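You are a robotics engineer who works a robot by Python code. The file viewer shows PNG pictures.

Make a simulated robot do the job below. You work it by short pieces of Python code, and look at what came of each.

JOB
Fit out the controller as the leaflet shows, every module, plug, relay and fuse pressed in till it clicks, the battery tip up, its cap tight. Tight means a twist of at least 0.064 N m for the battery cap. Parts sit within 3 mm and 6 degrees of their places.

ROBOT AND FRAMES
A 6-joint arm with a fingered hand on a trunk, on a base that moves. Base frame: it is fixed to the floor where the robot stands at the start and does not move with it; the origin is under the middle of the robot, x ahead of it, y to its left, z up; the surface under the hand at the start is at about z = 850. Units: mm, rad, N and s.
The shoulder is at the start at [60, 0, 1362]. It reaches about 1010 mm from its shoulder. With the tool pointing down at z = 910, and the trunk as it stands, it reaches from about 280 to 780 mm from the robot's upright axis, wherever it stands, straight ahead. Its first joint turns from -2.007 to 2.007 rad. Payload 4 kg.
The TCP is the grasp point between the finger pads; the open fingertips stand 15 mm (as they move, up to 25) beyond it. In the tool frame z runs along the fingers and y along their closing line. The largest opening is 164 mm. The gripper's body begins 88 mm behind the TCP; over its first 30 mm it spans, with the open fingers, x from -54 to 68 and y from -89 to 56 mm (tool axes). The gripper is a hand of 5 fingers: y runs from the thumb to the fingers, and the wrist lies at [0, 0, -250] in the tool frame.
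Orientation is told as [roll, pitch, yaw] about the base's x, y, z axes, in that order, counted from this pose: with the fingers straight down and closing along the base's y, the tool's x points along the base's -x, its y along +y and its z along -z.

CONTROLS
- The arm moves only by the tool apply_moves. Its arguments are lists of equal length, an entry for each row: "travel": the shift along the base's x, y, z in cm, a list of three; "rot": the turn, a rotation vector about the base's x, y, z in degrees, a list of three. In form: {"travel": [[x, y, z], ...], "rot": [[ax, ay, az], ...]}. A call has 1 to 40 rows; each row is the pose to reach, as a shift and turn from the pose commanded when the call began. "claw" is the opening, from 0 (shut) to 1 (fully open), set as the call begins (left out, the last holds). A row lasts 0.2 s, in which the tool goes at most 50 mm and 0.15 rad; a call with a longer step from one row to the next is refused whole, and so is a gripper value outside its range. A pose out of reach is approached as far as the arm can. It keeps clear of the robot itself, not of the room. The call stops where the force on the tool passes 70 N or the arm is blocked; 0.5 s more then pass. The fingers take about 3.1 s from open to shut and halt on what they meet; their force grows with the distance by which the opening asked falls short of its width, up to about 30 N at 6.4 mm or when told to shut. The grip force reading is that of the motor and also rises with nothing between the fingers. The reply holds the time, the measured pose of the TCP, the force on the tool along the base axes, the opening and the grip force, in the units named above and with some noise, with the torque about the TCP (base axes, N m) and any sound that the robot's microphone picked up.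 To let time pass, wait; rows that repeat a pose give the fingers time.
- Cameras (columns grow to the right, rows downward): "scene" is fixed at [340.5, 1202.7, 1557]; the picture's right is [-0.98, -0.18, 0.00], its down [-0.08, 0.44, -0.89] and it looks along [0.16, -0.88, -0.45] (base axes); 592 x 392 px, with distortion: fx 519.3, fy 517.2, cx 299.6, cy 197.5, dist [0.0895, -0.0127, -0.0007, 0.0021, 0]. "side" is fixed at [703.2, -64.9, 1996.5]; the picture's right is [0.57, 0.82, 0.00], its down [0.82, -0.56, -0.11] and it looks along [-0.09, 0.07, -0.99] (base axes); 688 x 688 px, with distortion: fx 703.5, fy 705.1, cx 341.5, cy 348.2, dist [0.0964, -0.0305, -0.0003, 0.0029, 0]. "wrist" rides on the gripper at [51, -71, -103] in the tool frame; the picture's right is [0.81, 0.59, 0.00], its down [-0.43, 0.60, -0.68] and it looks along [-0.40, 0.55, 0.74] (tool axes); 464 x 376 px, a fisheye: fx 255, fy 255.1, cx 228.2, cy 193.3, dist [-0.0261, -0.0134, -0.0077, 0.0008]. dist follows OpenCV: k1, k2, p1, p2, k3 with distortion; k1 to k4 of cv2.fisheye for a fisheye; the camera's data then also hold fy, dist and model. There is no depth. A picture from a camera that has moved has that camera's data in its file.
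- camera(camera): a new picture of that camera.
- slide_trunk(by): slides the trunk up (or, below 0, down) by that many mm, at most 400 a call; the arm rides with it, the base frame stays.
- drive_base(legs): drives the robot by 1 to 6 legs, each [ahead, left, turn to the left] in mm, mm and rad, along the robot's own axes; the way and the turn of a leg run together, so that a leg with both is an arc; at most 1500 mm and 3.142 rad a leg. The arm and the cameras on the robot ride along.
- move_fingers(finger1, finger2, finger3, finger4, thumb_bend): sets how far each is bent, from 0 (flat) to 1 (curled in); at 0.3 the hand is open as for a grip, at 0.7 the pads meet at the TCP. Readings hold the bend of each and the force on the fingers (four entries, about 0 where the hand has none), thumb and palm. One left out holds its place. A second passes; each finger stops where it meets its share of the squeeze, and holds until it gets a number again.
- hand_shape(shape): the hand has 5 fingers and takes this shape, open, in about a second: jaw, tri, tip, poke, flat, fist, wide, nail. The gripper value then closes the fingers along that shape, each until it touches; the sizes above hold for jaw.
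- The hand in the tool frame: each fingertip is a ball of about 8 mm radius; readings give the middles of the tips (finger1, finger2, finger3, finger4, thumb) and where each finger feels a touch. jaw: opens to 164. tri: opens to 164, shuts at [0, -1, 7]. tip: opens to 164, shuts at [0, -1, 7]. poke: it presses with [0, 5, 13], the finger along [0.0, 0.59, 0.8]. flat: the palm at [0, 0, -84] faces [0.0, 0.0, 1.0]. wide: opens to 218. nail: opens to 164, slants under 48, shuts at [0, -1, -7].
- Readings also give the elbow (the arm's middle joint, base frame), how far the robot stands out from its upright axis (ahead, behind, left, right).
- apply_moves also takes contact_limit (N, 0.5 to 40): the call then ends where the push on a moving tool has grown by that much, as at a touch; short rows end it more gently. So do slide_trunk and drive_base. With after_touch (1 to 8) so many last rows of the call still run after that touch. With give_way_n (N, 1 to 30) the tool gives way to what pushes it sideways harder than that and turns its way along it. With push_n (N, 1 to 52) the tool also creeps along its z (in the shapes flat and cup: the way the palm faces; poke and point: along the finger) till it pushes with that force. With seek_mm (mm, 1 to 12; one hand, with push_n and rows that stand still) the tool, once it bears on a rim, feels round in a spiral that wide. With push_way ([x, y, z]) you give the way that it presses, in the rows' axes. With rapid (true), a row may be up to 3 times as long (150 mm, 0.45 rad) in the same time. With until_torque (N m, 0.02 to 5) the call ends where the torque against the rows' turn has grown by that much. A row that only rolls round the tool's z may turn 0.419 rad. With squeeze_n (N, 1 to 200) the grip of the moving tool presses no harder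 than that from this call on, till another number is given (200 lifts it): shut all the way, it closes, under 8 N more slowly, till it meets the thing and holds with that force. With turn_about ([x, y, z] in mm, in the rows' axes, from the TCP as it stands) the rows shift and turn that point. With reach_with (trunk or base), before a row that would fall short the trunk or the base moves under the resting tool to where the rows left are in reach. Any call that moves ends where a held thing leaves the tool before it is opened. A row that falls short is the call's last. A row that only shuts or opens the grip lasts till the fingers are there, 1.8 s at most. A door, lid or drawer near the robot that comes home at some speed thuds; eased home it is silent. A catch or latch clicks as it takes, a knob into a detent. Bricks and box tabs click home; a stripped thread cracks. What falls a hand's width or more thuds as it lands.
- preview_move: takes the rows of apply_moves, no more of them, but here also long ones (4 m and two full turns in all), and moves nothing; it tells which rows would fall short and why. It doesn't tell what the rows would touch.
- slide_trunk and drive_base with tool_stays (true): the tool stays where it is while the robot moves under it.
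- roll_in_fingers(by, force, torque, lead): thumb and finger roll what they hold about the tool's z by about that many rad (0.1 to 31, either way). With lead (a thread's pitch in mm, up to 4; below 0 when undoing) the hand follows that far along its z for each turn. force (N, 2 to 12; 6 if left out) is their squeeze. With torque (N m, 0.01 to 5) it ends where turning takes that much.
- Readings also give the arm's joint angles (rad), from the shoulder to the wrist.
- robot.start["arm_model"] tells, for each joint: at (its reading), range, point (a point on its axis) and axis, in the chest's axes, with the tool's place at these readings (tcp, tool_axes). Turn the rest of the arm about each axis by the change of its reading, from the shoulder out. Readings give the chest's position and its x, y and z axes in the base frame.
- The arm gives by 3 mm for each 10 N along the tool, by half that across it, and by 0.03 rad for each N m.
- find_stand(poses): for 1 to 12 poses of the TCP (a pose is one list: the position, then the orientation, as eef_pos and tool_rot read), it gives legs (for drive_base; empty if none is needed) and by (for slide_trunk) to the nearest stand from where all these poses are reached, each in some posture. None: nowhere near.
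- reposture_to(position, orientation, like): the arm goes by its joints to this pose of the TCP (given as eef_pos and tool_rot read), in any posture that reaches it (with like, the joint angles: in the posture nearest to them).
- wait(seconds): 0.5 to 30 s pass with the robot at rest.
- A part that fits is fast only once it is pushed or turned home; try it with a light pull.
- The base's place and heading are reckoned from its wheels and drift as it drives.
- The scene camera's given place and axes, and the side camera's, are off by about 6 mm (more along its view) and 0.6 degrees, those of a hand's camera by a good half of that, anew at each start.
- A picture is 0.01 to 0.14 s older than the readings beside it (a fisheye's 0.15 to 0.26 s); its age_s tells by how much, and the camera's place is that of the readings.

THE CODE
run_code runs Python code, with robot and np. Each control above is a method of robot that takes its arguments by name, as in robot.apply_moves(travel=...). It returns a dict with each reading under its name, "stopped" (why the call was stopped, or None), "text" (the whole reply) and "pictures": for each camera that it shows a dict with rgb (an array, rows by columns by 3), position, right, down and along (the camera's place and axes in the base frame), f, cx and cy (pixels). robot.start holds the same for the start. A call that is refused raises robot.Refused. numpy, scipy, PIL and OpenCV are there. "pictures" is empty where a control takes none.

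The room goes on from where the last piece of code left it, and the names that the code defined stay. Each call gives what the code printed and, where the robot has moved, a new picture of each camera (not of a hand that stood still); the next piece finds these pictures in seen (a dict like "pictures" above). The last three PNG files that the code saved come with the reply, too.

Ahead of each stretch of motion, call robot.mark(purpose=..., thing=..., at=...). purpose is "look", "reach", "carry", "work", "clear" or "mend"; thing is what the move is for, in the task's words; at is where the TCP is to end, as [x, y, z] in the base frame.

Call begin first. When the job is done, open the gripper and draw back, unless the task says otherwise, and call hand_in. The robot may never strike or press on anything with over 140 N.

Request:
begin()

```text
The code runs in /workdir/runs/start0.
t: 0.0
eef_pos: [395.6, -297.6, 1188.1]
tool_rot: [0.0, 0.0, -0.002]
contact_force: [0.3, 0.3, -0.6]
ft_torque: [-0.02, 0.0, 0.02]
grip_width: 164.1
grasp_force: 0.1
shape: jaw
bend: [0.3, 0.3, 0.3, 0.3, 0.3]
finger forces: [0.0, 0.0, 0.1, 0.0, 0.1, 0.1]
fingertips: [[84.9, -27.8, 7.2], [53.1, 72.5, 7.2], [-52.5, 72.6, 7.8], [-85.8, -28.7, 6.7], [0.0, -89.3, 6.9]]
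joint angles: [0.723, 0.267, 0.0, 2.073, 0.0, 0.803, -2.293]
elbow: [158.4, -86.9, 1690.2]
trunk travel left (down, up): [-890.0, 100.0]
robot x, y, heading: [-2.8, -0.9, 0.001]
stands out: [494.0, 308.0, 308.0, 396.0]
chest position: [1.2, -0.8, 1360.7]
chest axes: [[1.0, 0.0, -0.0008], [0.0, 1.0, 0.0002], [0.0008, -0.0002, 1.0]]
at 0 s; pictures: scene, wrist, side
```

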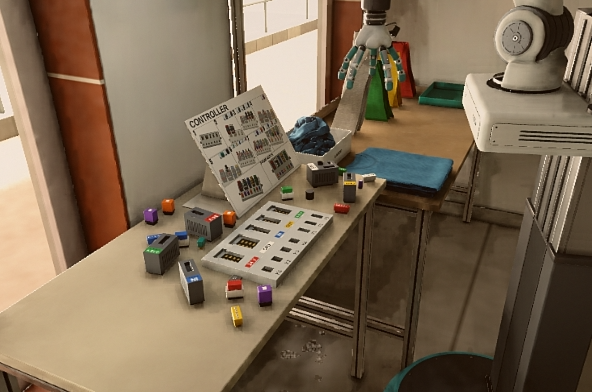

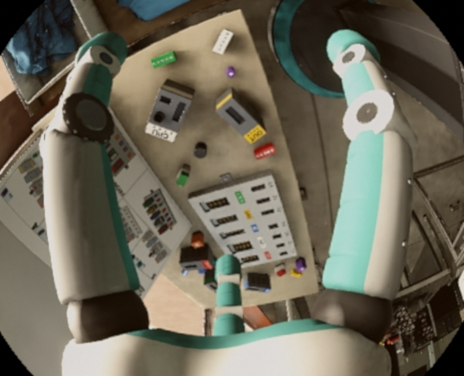

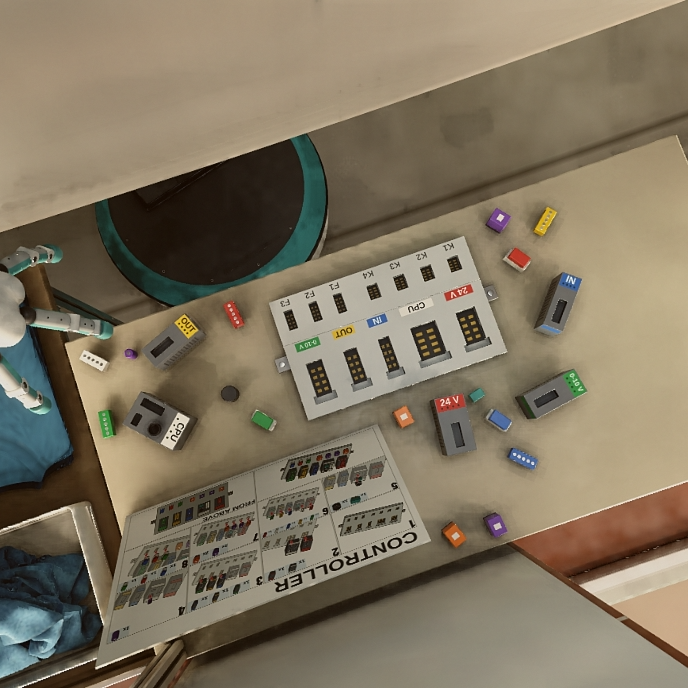

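```python
import cv2, numpy as np, os
from PIL import Image
print(os.getcwd())
print({k:(v if k not in('pictures',) else None) for k,v in robot.start.items()})
P=robot.start['pictures']
for k,v in P.items():
    print(k,{a:b for a,b in v.items() if a!='rgb'}, v['rgb'].shape)
def crop(rgb,x0,y0,x1,y1,s,name,rot=0):
    im=cv2.resize(rgb[y0:y1,x0:x1],None,fx=s,fy=s,interpolation=cv2.INTER_CUBIC)
    if rot: im=np.rot90(im,rot)
    Image.fromarray(np.ascontiguousarray(im)).save(name)
crop(P['side']['rgb'],90,410,440,680,4,'a.png',2)
crop(P['scene']['rgb'],130,70,400,340,4,'b.png')
crop(P['side']['rgb'],260,190,610,560,3.5,'c.png',2)
```

```text
/workdir/runs/start0
{'stopped': None, 'text': 't: 0.0\neef_pos: [395.6, -297.6, 1188.1]\ntool_rot: [0.0, 0.0, -0.002]\ncontact_force: [0.3, 0.3, -0.6]\nft_torque: [-0.02, 0.0, 0.02]\ngrip_width: 164.1\ngrasp_force: 0.1\nshape: jaw\nbend: [0.3, 0.3, 0.3, 0.3, 0.3]\nfinger forces: [0.0, 0.0, 0.1, 0.0, 0.1, 0.1]\nfingertips: [[84.9, -27.8, 7.2], [53.1, 72.5, 7.2], [-52.5, 72.6, 7.8], [-85.8, -28.7, 6.7], [0.0, -89.3, 6.9]]\njoint angles: [0.723, 0.267, 0.0, 2.073, 0.0, 0.803, -2.293]\nelbow: [158.4, -86.9, 1690.2]\ntrunk travel left (down, up): [-890.0, 100.0]\nrobot x, y, heading: [-2.8, -0.9, 0.001]\nstands out: [494.0, 308.0, 308.0, 396.0]\nchest position: [1.2, -0.8, 1360.7]\nchest axes: [[1.0, 0.0, -0.0008], [0.0, 1.0, 0.0002], [0.0008, -0.0002, 1.0]]', 't': 0.0, 'eef_pos': [395.6, -297.6, 1188.1], 'tool_rot': [0.0, 0.0, -0.002], 'contact_force': [0.3, 0.3, -0.6], 'ft_torque': [-0.02, 0.0, 0.02], 'grip_width': 164.1, 'grasp_force': 0.1, 'shape': 'jaw', 'bend': [0.3, 0.3, 0.3, 0.3, 0.3], 'finger forces': [0.0, 0.0, 0.1, 0.0, 0.1, 0.1], 'fingertips': [[84.9, -27.8, 7.2], [53.1, 72.5, 7.2], [-52.5, 72.6, 7.8], [-85.8, -28.7, 6.7], [0.0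, -89.3, 6.9]], 'joint angles': [0.723, 0.267, 0.0, 2.073, 0.0, 0.803, -2.293], 'elbow': [158.4, -86.9, 1690.2], 'trunk travel left (down, up)': [-890.0, 100.0], 'robot x, y, heading': [-2.8, -0.9, 0.001], 'stands out': [494.0, 308.0, 308.0, 396.0], 'chest position': [1.2, -0.8, 1360.7], 'chest axes': [[1.0, 0.0, -0.0008], [0.0, 1.0, 0.0002], [0.0008, -0.0002, 1.0]], 'pictures': None, 'arm_model': {'at': [0.72309, 0.26669, 0.0, 2.07275, -0.00017, 0.80215, -2.29389], 'range': [[-1.95477, 1.95477], [-0.31416, 2.70526], [0.0, 0.0], [0.03491, 2.56563], [-2.86234, 2.86234], [-1.41372, 1.41372], [-3.00197, 3.00197]], 'point': [[59.0, 0.2, -99.6], [58.9, 0.2, 0.4], [79.7, -18.2, 102.5], [156.5, -86.1, 330.5], [246.6, -165.6, 268.7], [394.9, -296.4, 77.7], [395.0, -296.4, 7.7]], 'axis': [[0.0008, -0.0002, -1.0], [0.6617, 0.7498, 0.0004], [0.0, 0.0, 0.0], [0.6617, 0.7498, 0.0004], [0.5395, -0.4758, -0.6946], [0.6617, 0.7498, 0.0003], [0.0008, -0.0002, -1.0]], 'slides': [False, False, False, False, False, False, False], 'tcp': [395.1, -296.4, -172.3], 'tool_axes': [[-1.0, 0.0, -0.0008], [0.0, 1.0, -0.0002], [0.0008, -0.0002, -1.0]]}}
scene {'position': array([ 340.5, 1202.7, 1557. ]), 'right': array([-0.9845, -0.1756,  0.    ]), 'down': array([-0.0792,  0.4443, -0.8924]), 'along': array([ 0.1567, -0.8785, -0.4513]), 'f': 519.3, 'cx': 299.6, 'cy': 197.5, 'fy': 517.2, 'dist': array([ 0.0895, -0.0127, -0.0007,  0.0021,  0.    ]), 'model': 'radial', 'age_s': 0.086} (392, 592, 3)
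wrist {'position': array([ 345.8, -368.3, 1291.7]), 'right': array([-0.8087,  0.5882,  0.0016]), 'down': array([0.4337, 0.5944, 0.6772]), 'along': array([ 0.3973,  0.5484, -0.7358]), 'f': 255.0, 'cx': 228.2, 'cy': 193.3, 'fy': 255.1, 'dist': array([-0.0261, -0.0134, -0.0077,  0.0008]), 'model': 'fisheye', 'age_s': 0.223} (376, 464, 3)
side {'position': array([ 703.2,  -64.9, 1996.5]), 'right': array([0.5681, 0.8229, 0.    ]), 'down': array([ 0.8175, -0.5644, -0.1149]), 'along': array([-0.0946,  0.0653, -0.9934]), 'f': 703.5, 'cx': 341.5, 'cy': 348.2, 'fy': 705.1, 'dist': array([ 0.0964, -0.0305, -0.0003,  0.0029,  0.    ]), 'model': 'radial', 'age_s': 0.088} (688, 688, 3)
at 0 s; pictures: a.png, b.png, c.png
```

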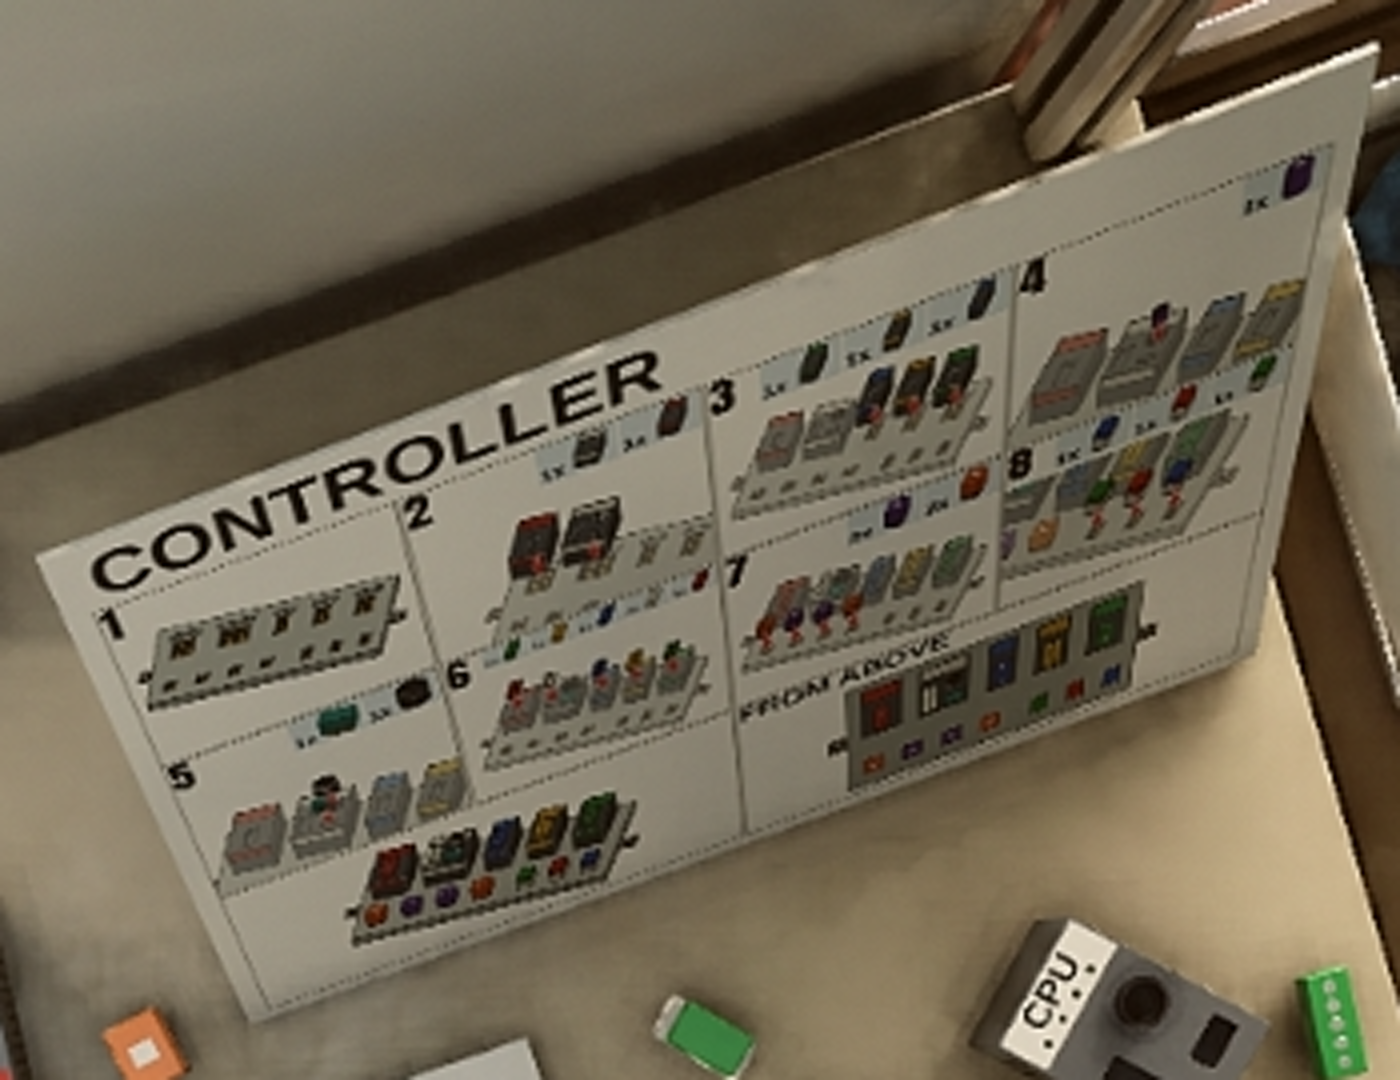

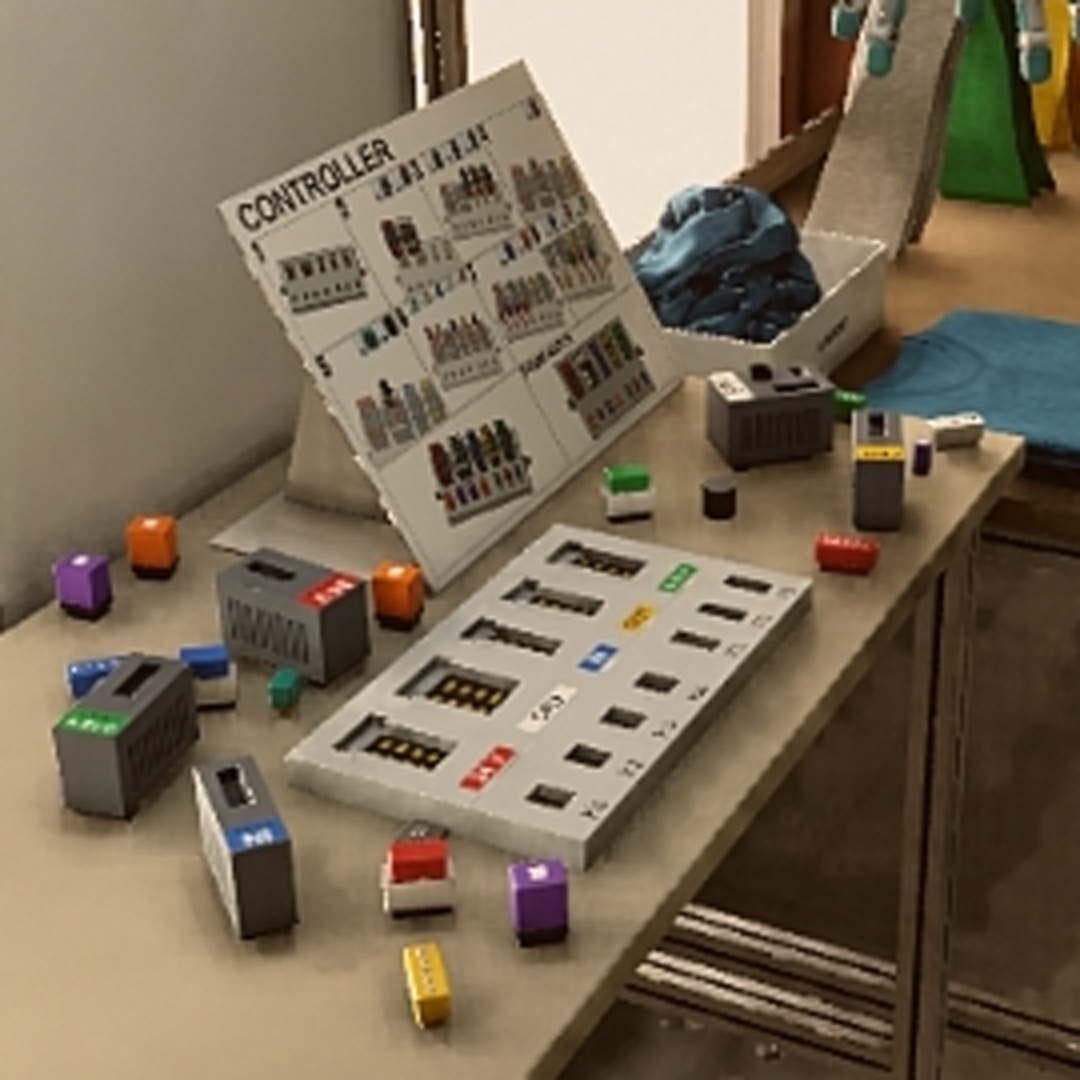

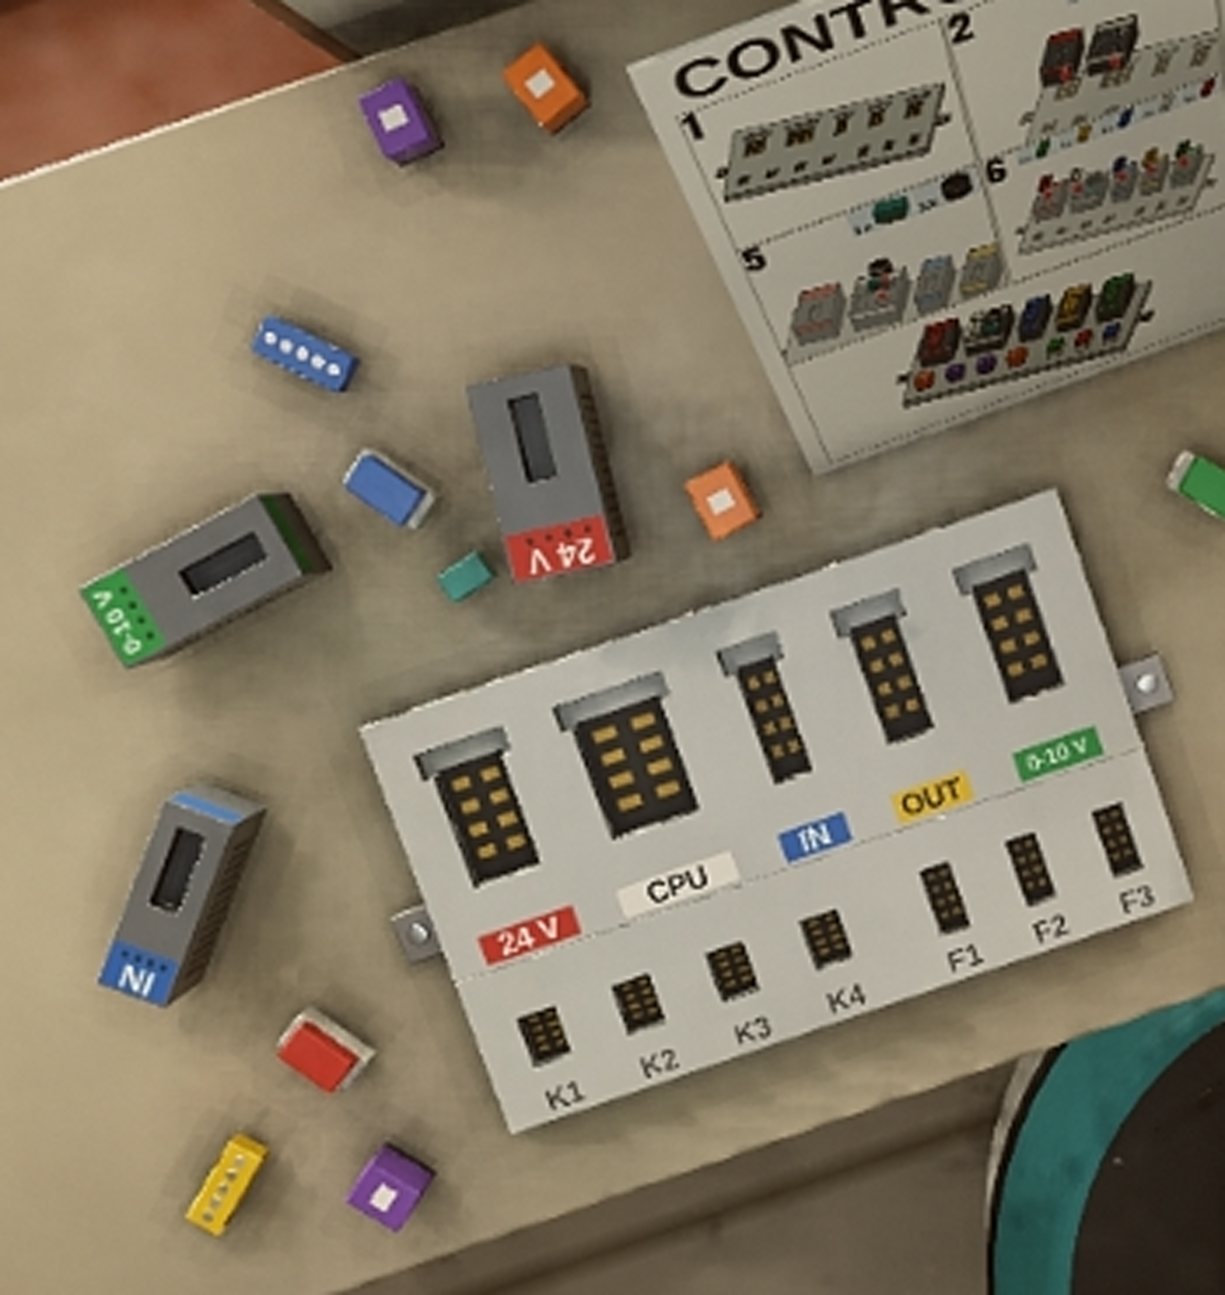

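```python
import time
def grab(cam,n=8):
    ims=[];
    for i in range(n):
        r=robot.camera(camera=cam); p=r['pictures'][cam]; ims.append(p['rgb'].astype(np.float32))
    p=dict(p); p['rgb']=np.clip(np.mean(ims,0),0,255).astype(np.uint8); p['f32']=np.mean(ims,0); p['r']=r
    return p
t0=time.time()
side0=grab('side',12); scene0=grab('scene',12); wrist0=grab('wrist',12)
print(time.time()-t0, wrist0['r']['t'])
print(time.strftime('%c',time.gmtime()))
# rectify leaflet
src=np.float32([[440-37/4,680-556/4],[440-1378/4,680-42/4],[440-1256/4,680-652/4],[440-254/4,680-1022/4]])-0.5
dst=np.float32([[0,0],[2000,0],[2000,1400],[0,1400]])
H=cv2.getPerspectiveTransform(src,dst)
L=cv2.warpPerspective(side0['rgb'],H,(2000,1400),flags=cv2.INTER_LANCZOS4)
L2=np.clip(L.astype(float)*1.5,0,255).astype(np.uint8)
Image.fromarray(L2[100:1000,0:1000]).resize((1500,1350),Image.BICUBIC).save('a.png')
Image.fromarray(L2[100:1000,1000:]).resize((1500,1350),Image.BICUBIC).save('b.png')
Image.fromarray(L2[900:]).save('c.png')
```

```text
Traceback (most recent call last):
  File "code2", line 11, in <module>
    print(time.time()-t0, wrist0['r']['t'])
                          ~~~~~~~~~~~^^^^^
KeyError: 't'
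at 0 s; pictures: none, as the robot has not moved
```

```python
print(wrist0['r'].keys(), wrist0['r']['text'])
src=np.float32([[440-37/4,680-556/4],[440-1378/4,680-42/4],[440-1256/4,680-652/4],[440-254/4,680-1022/4]])-0.5
dst=np.float32([[0,0],[2000,0],[2000,1400],[0,1400]])
H=cv2.getPerspectiveTransform(src,dst)
L=cv2.warpPerspective(side0['rgb'],H,(2000,1400),flags=cv2.INTER_LANCZOS4)
L2=np.clip(L.astype(float)*1.5,0,255).astype(np.uint8)
Image.fromarray(L2[100:1000,0:1000]).resize((1500,1350),Image.BICUBIC).save('a.png')
Image.fromarray(L2[100:1000,1000:]).resize((1500,1350),Image.BICUBIC).save('b.png')
Image.fromarray(L2[900:]).save('c.png')
```

```text
dict_keys(['stopped', 'text', 'taken', 'pictures']) taken
at 0 s; pictures: a.png, b.png, c.png
```

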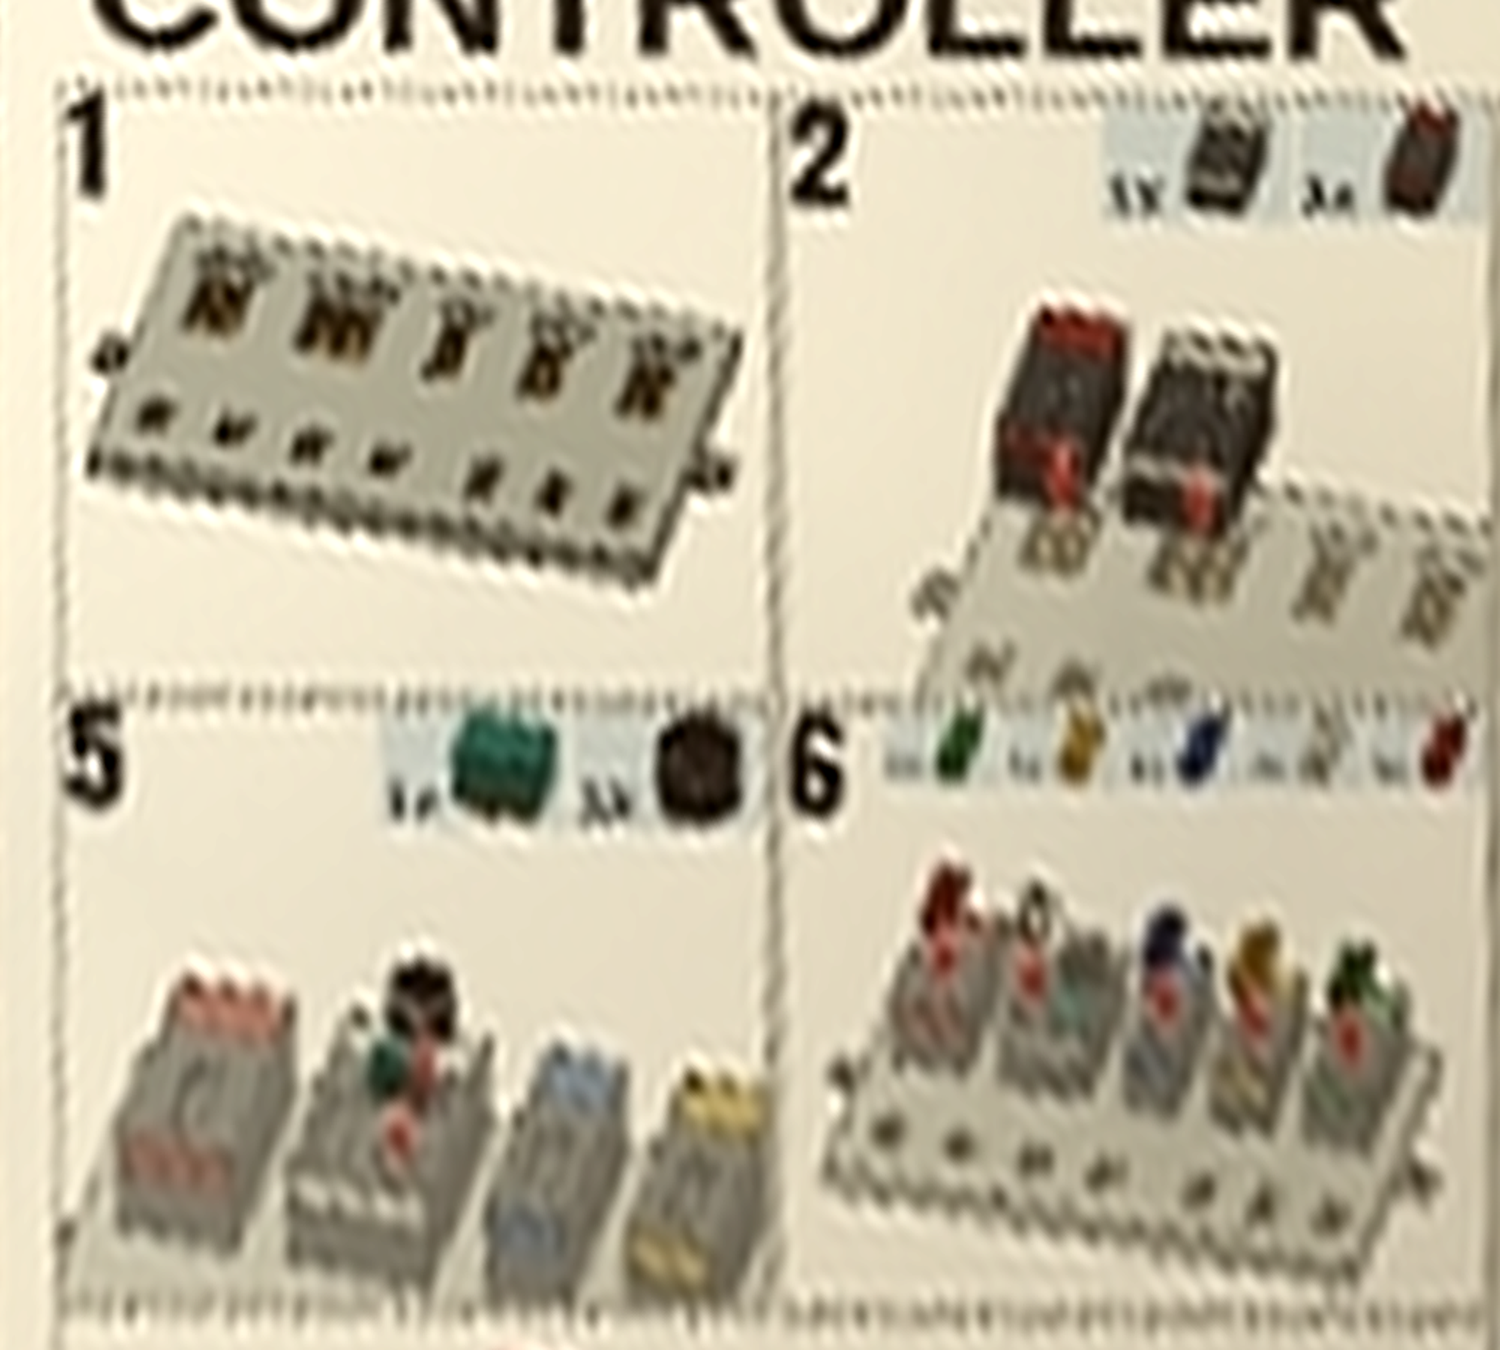

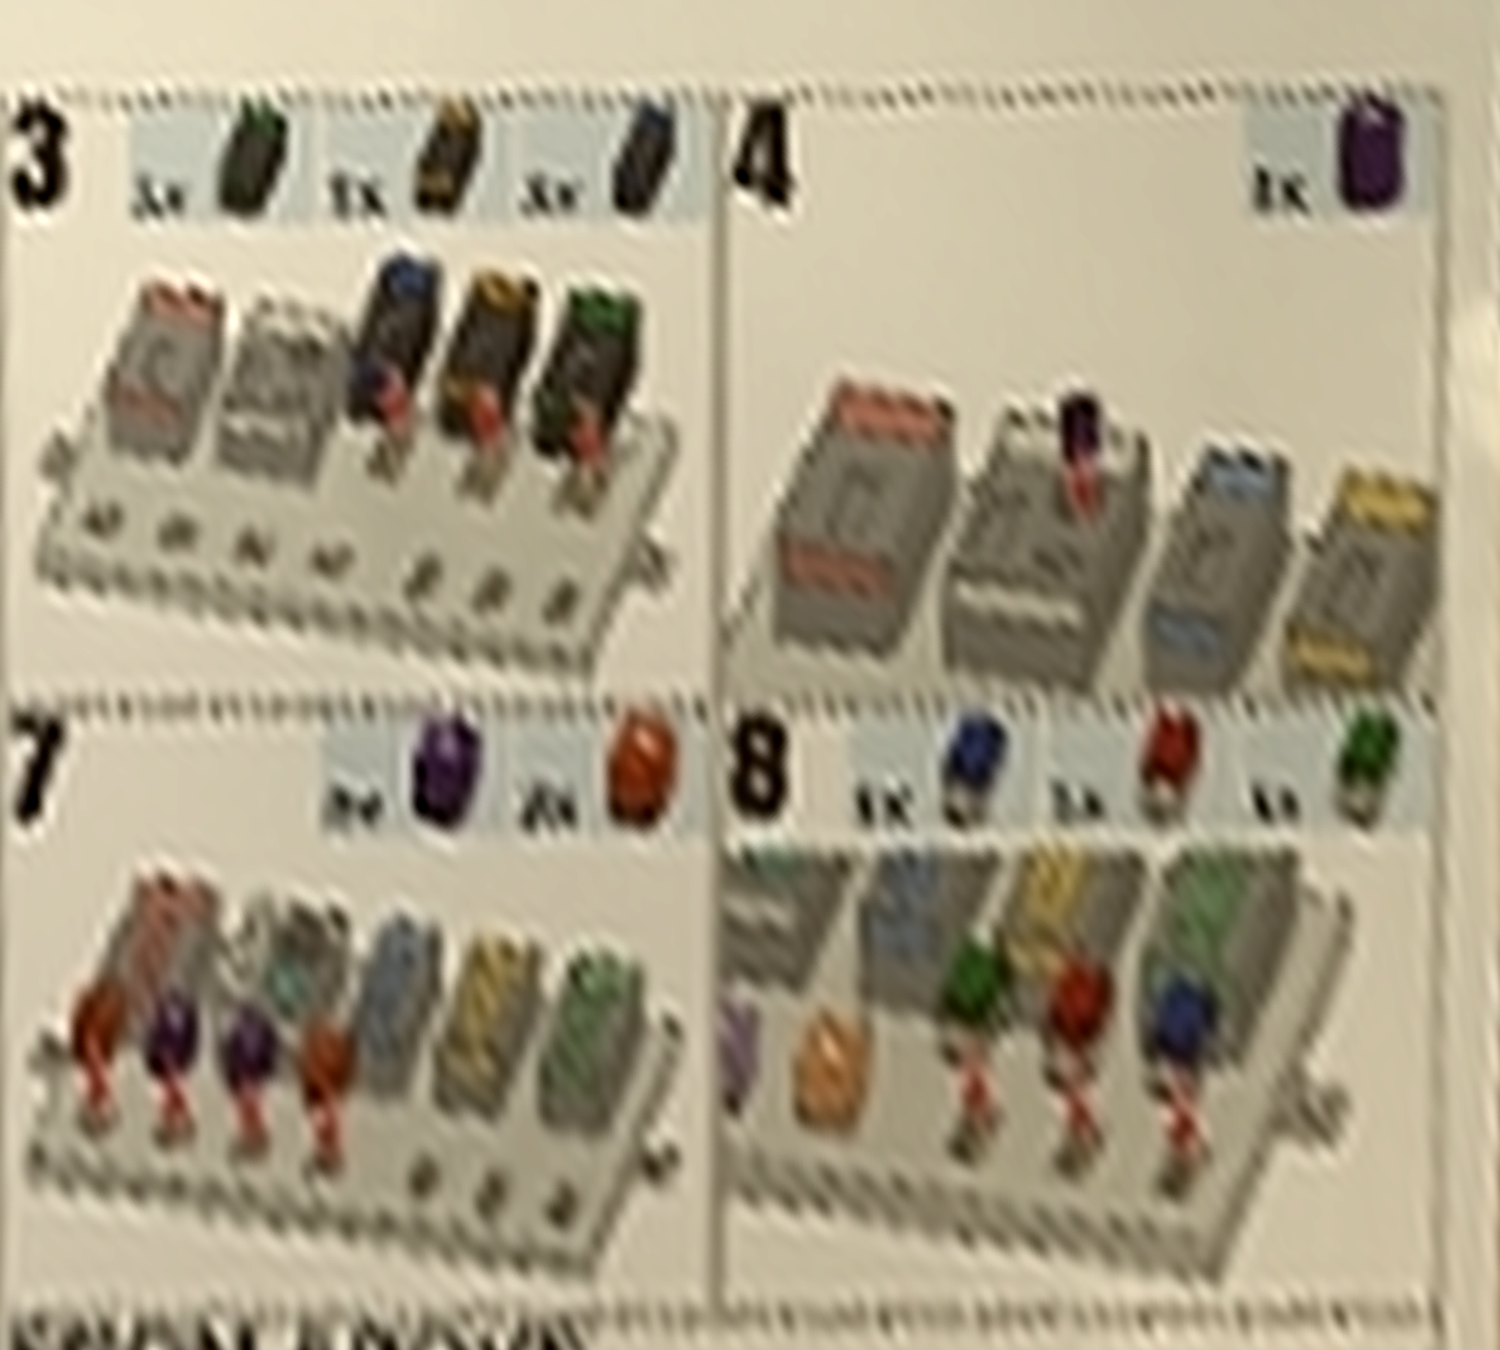

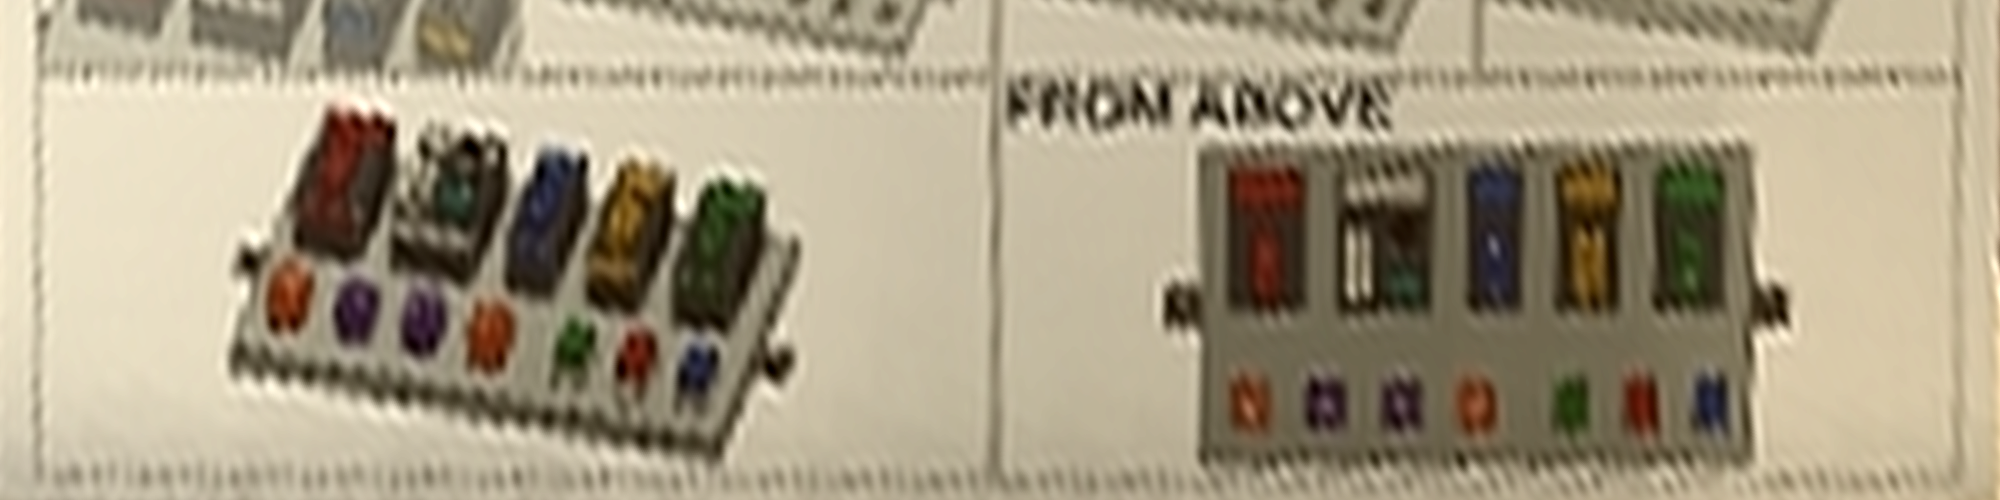

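```python
from scipy.spatial.transform import Rotation as Rot
from scipy.optimize import least_squares
def camR(c): 
    R=np.array([c['right'],c['down'],c['along']],float)
    u,s,vt=np.linalg.svd(R); return u@vt
def proj(c,X):
    X=np.atleast_2d(np.array(X,float)); Y=(X-c['position'])@camR(c).T
    d=c['dist']
    if c['model']=='fisheye':
        r=np.hypot(Y[:,0],Y[:,1])+1e-12; th=np.arctan2(r,Y[:,2])
        td=th*(1+d[0]*th**2+d[1]*th**4+d[2]*th**6+d[3]*th**8)
        x=td*Y[:,0]/r; y=td*Y[:,1]/r
    else:
        a=Y[:,0]/Y[:,2]; b=Y[:,1]/Y[:,2]; r2=a*a+b*b
        k=1+d[0]*r2+d[1]*r2**2+d[4]*r2**3
        x=a*k+2*d[2]*a*b+d[3]*(r2+2*a*a); y=b*k+d[2]*(r2+2*b*b)+2*d[3]*a*b
    return np.stack([c['f']*x+c['cx'],c['fy']*y+c['cy']],1)
def ray(c,uv):
    uv=np.atleast_2d(np.array(uv,float)); d=np.array(c['dist'],float)
    if c['model']=='fisheye':
        x=(uv[:,0]-c['cx'])/c['f']; y=(uv[:,1]-c['cy'])/c['fy']; td=np.hypot(x,y)+1e-12; th=td.copy()
        for i in range(30):
            f=th*(1+d[0]*th**2+d[1]*th**4+d[2]*th**6+d[3]*th**8)-td
            fp=1+3*d[0]*th**2+5*d[1]*th**4+7*d[2]*th**6+9*d[3]*th**8
            th-=f/fp
        Y=np.stack([np.sin(th)*x/td,np.sin(th)*y/td,np.cos(th)],1)
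    else:
        K=np.array([[c['f'],0,c['cx']],[0,c['fy'],c['cy']],[0,0,1]])
        n=cv2.undistortPoints(uv[:,None,:],K,d)[:,0]
        Y=np.c_[n,np.ones(len(n))]; Y/=np.linalg.norm(Y,axis=1)[:,None]
    return Y@camR(c)
def onz(c,uv,z):
    D=ray(c,uv); t=(z-c['position'][2])/D[:,2]; return c['position']+D*t[:,None]
def tri(obs):
    A=np.zeros((3,3));b=np.zeros(3)
    for c,uv in obs:
        d=ray(c,uv)[0]; M=np.eye(3)-np.outer(d,d); A+=M; b+=M@c['position']
    X=np.linalg.solve(A,b); return X,[np.round(proj(c,X)[0]-uv,1) for c,uv in obs]
def ortho(c,z,cx,cy,hw,hh,s,name=None,grid=10,gain=1.0):
    # top view: image up = +x, image left = +y
    W=int(2*hw*s);Hh=int(2*hh*s)
    u,v=np.meshgrid(np.arange(W),np.arange(Hh))
    X=np.stack([cx+hh-v/s,cy+hw-u/s,np.full(u.shape,z)],-1).reshape(-1,3)
    m=proj(c,X).reshape(Hh,W,2).astype(np.float32)
    im=cv2.remap(c['rgb'],m[...,0],m[...,1],cv2.INTER_CUBIC)
    im=np.clip(im.astype(float)*gain,0,255).astype(np.uint8)
    if grid:
        for x in np.arange(np.ceil((cx-hh)/grid)*grid,cx+hh,grid):
            vv=int(round((cx+hh-x)*s)); cv2.line(im,(0,vv),(12,vv),(0,255,255),1); cv2.putText(im,'%d'%x,(14,vv+4),0,0.4,(0,255,255),1)
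            for y in np.arange(np.ceil((cy-hw)/grid)*grid,cy+hw,grid):
                uu=int(round((cy+hw-y)*s)); cv2.circle(im,(uu,vv),1,(0,255,255),-1)
        for y in np.arange(np.ceil((cy-hw)/grid)*grid,cy+hw,grid):
            uu=int(round((cy+hw-y)*s)); cv2.line(im,(uu,0),(uu,12),(0,255,255),1); cv2.putText(im,'%d'%y,(uu-12,24),0,0.4,(0,255,255),1)
    if name: Image.fromarray(im).save(name)
    return im
np.set_printoptions(precision=2,suppress=True,linewidth=150)
ortho(side0,850,560,0,480,240,1.8,'a.png',50)
crop(side0['rgb'],70,290,290,460,7,'b.png',2)
crop(scene0['rgb'],270,150,390,230,12,'c.png')
```

```text
at 0 s; pictures: a.png, b.png, c.png
```

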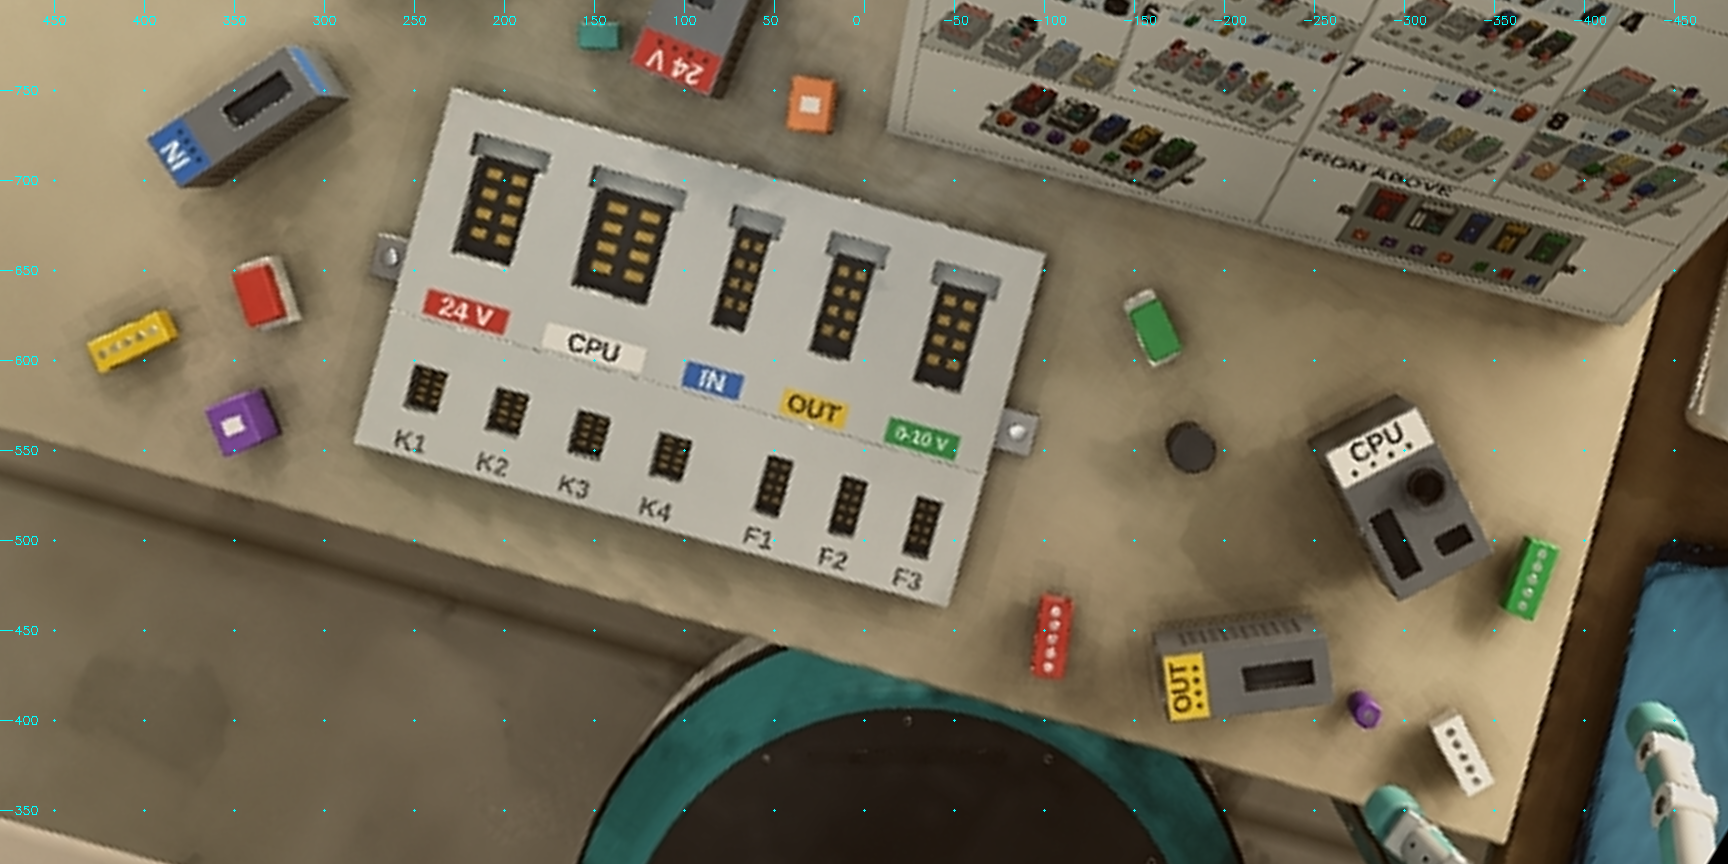

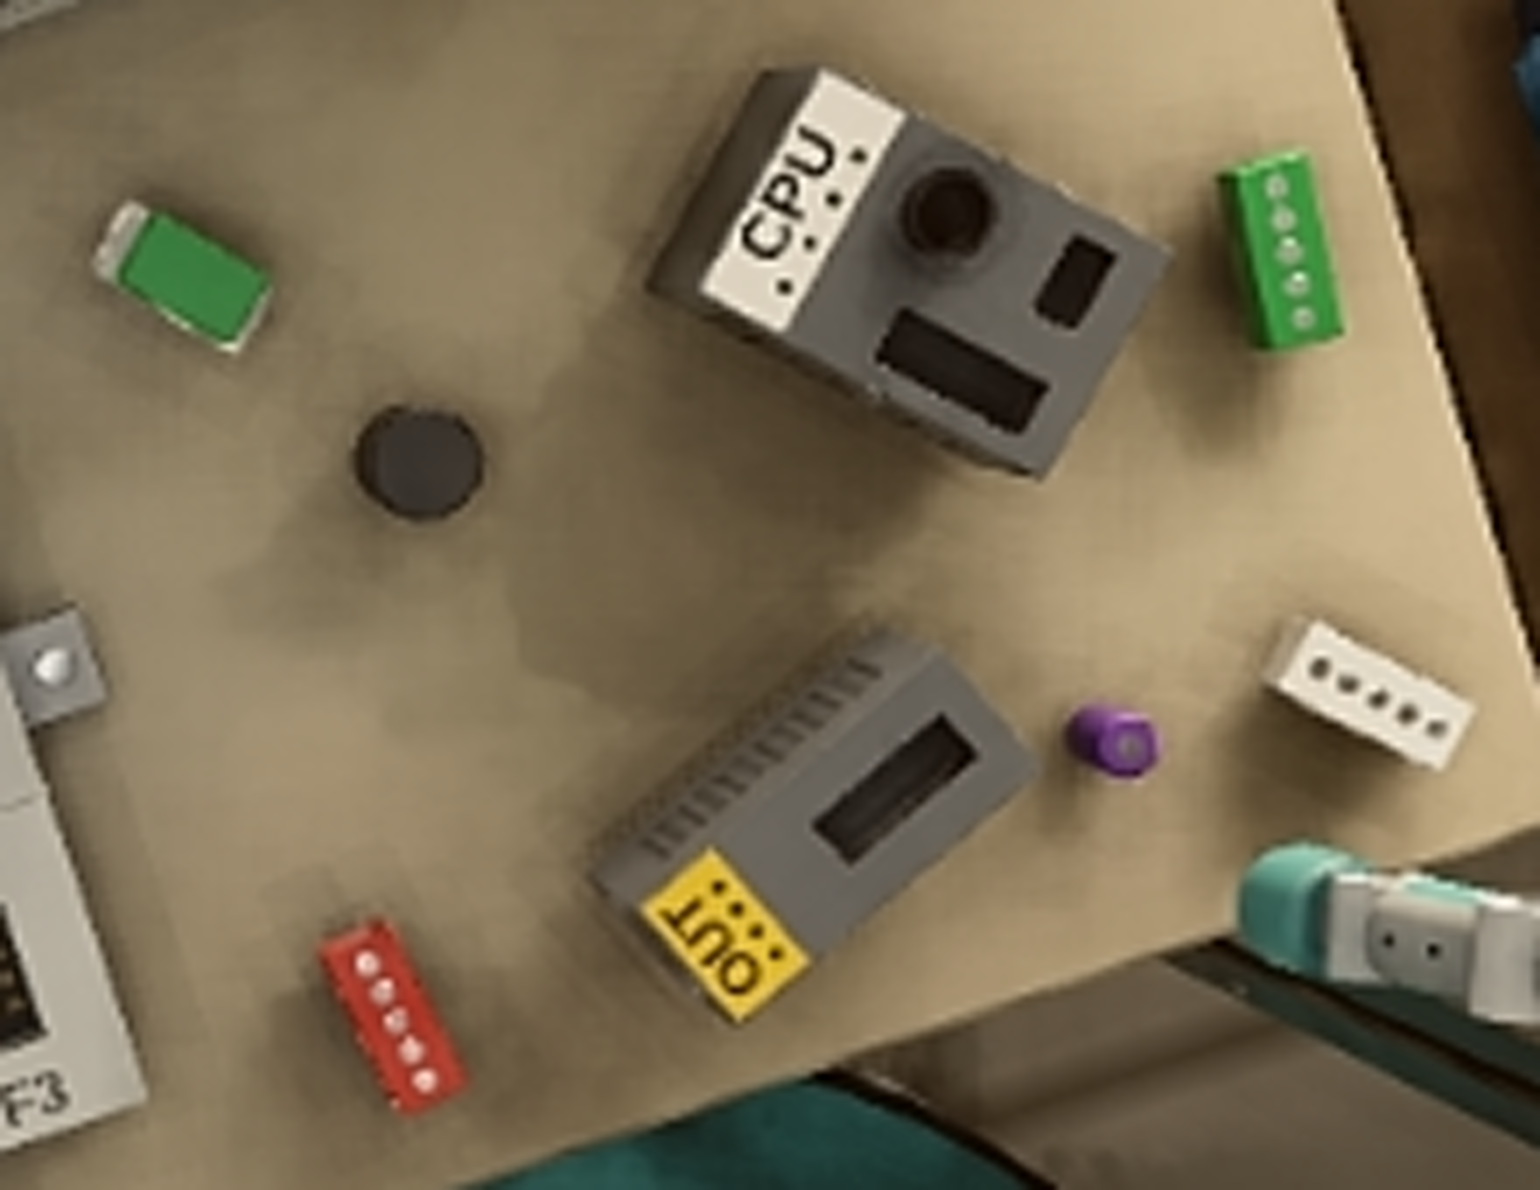

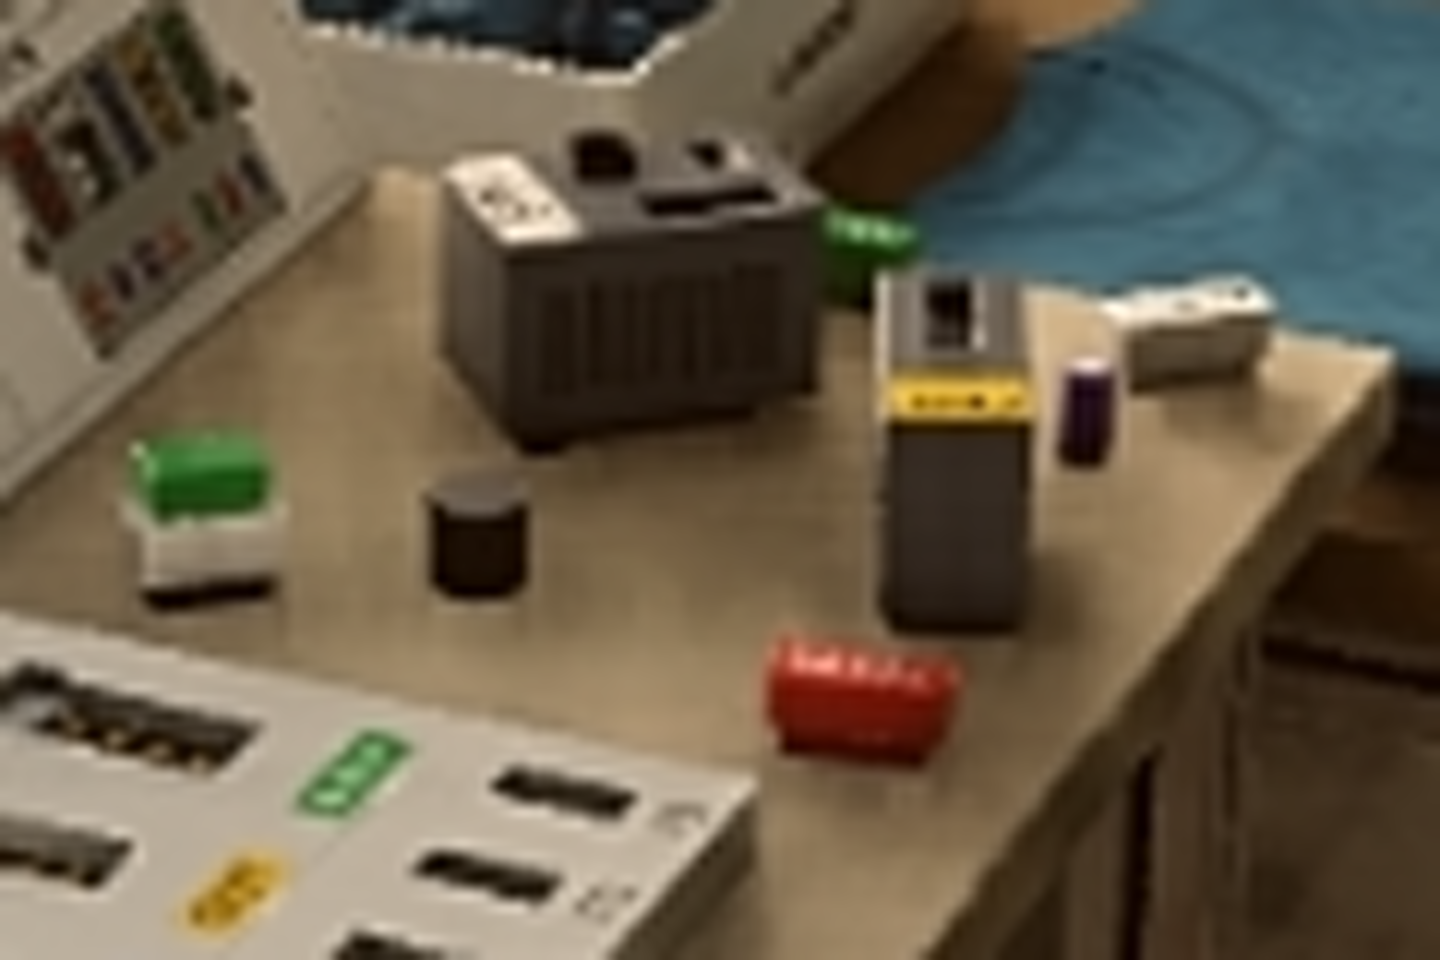

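```python
ortho(side0,850,860,170,330,190,2.4,'a.png',50)
crop(wrist0['rgb'],100,0,340,330,4.5,'b.png')
crop(scene0['rgb'],135,190,295,335,9,'c.png')
```

```text
at 0 s; pictures: a.png, b.png, c.png
```

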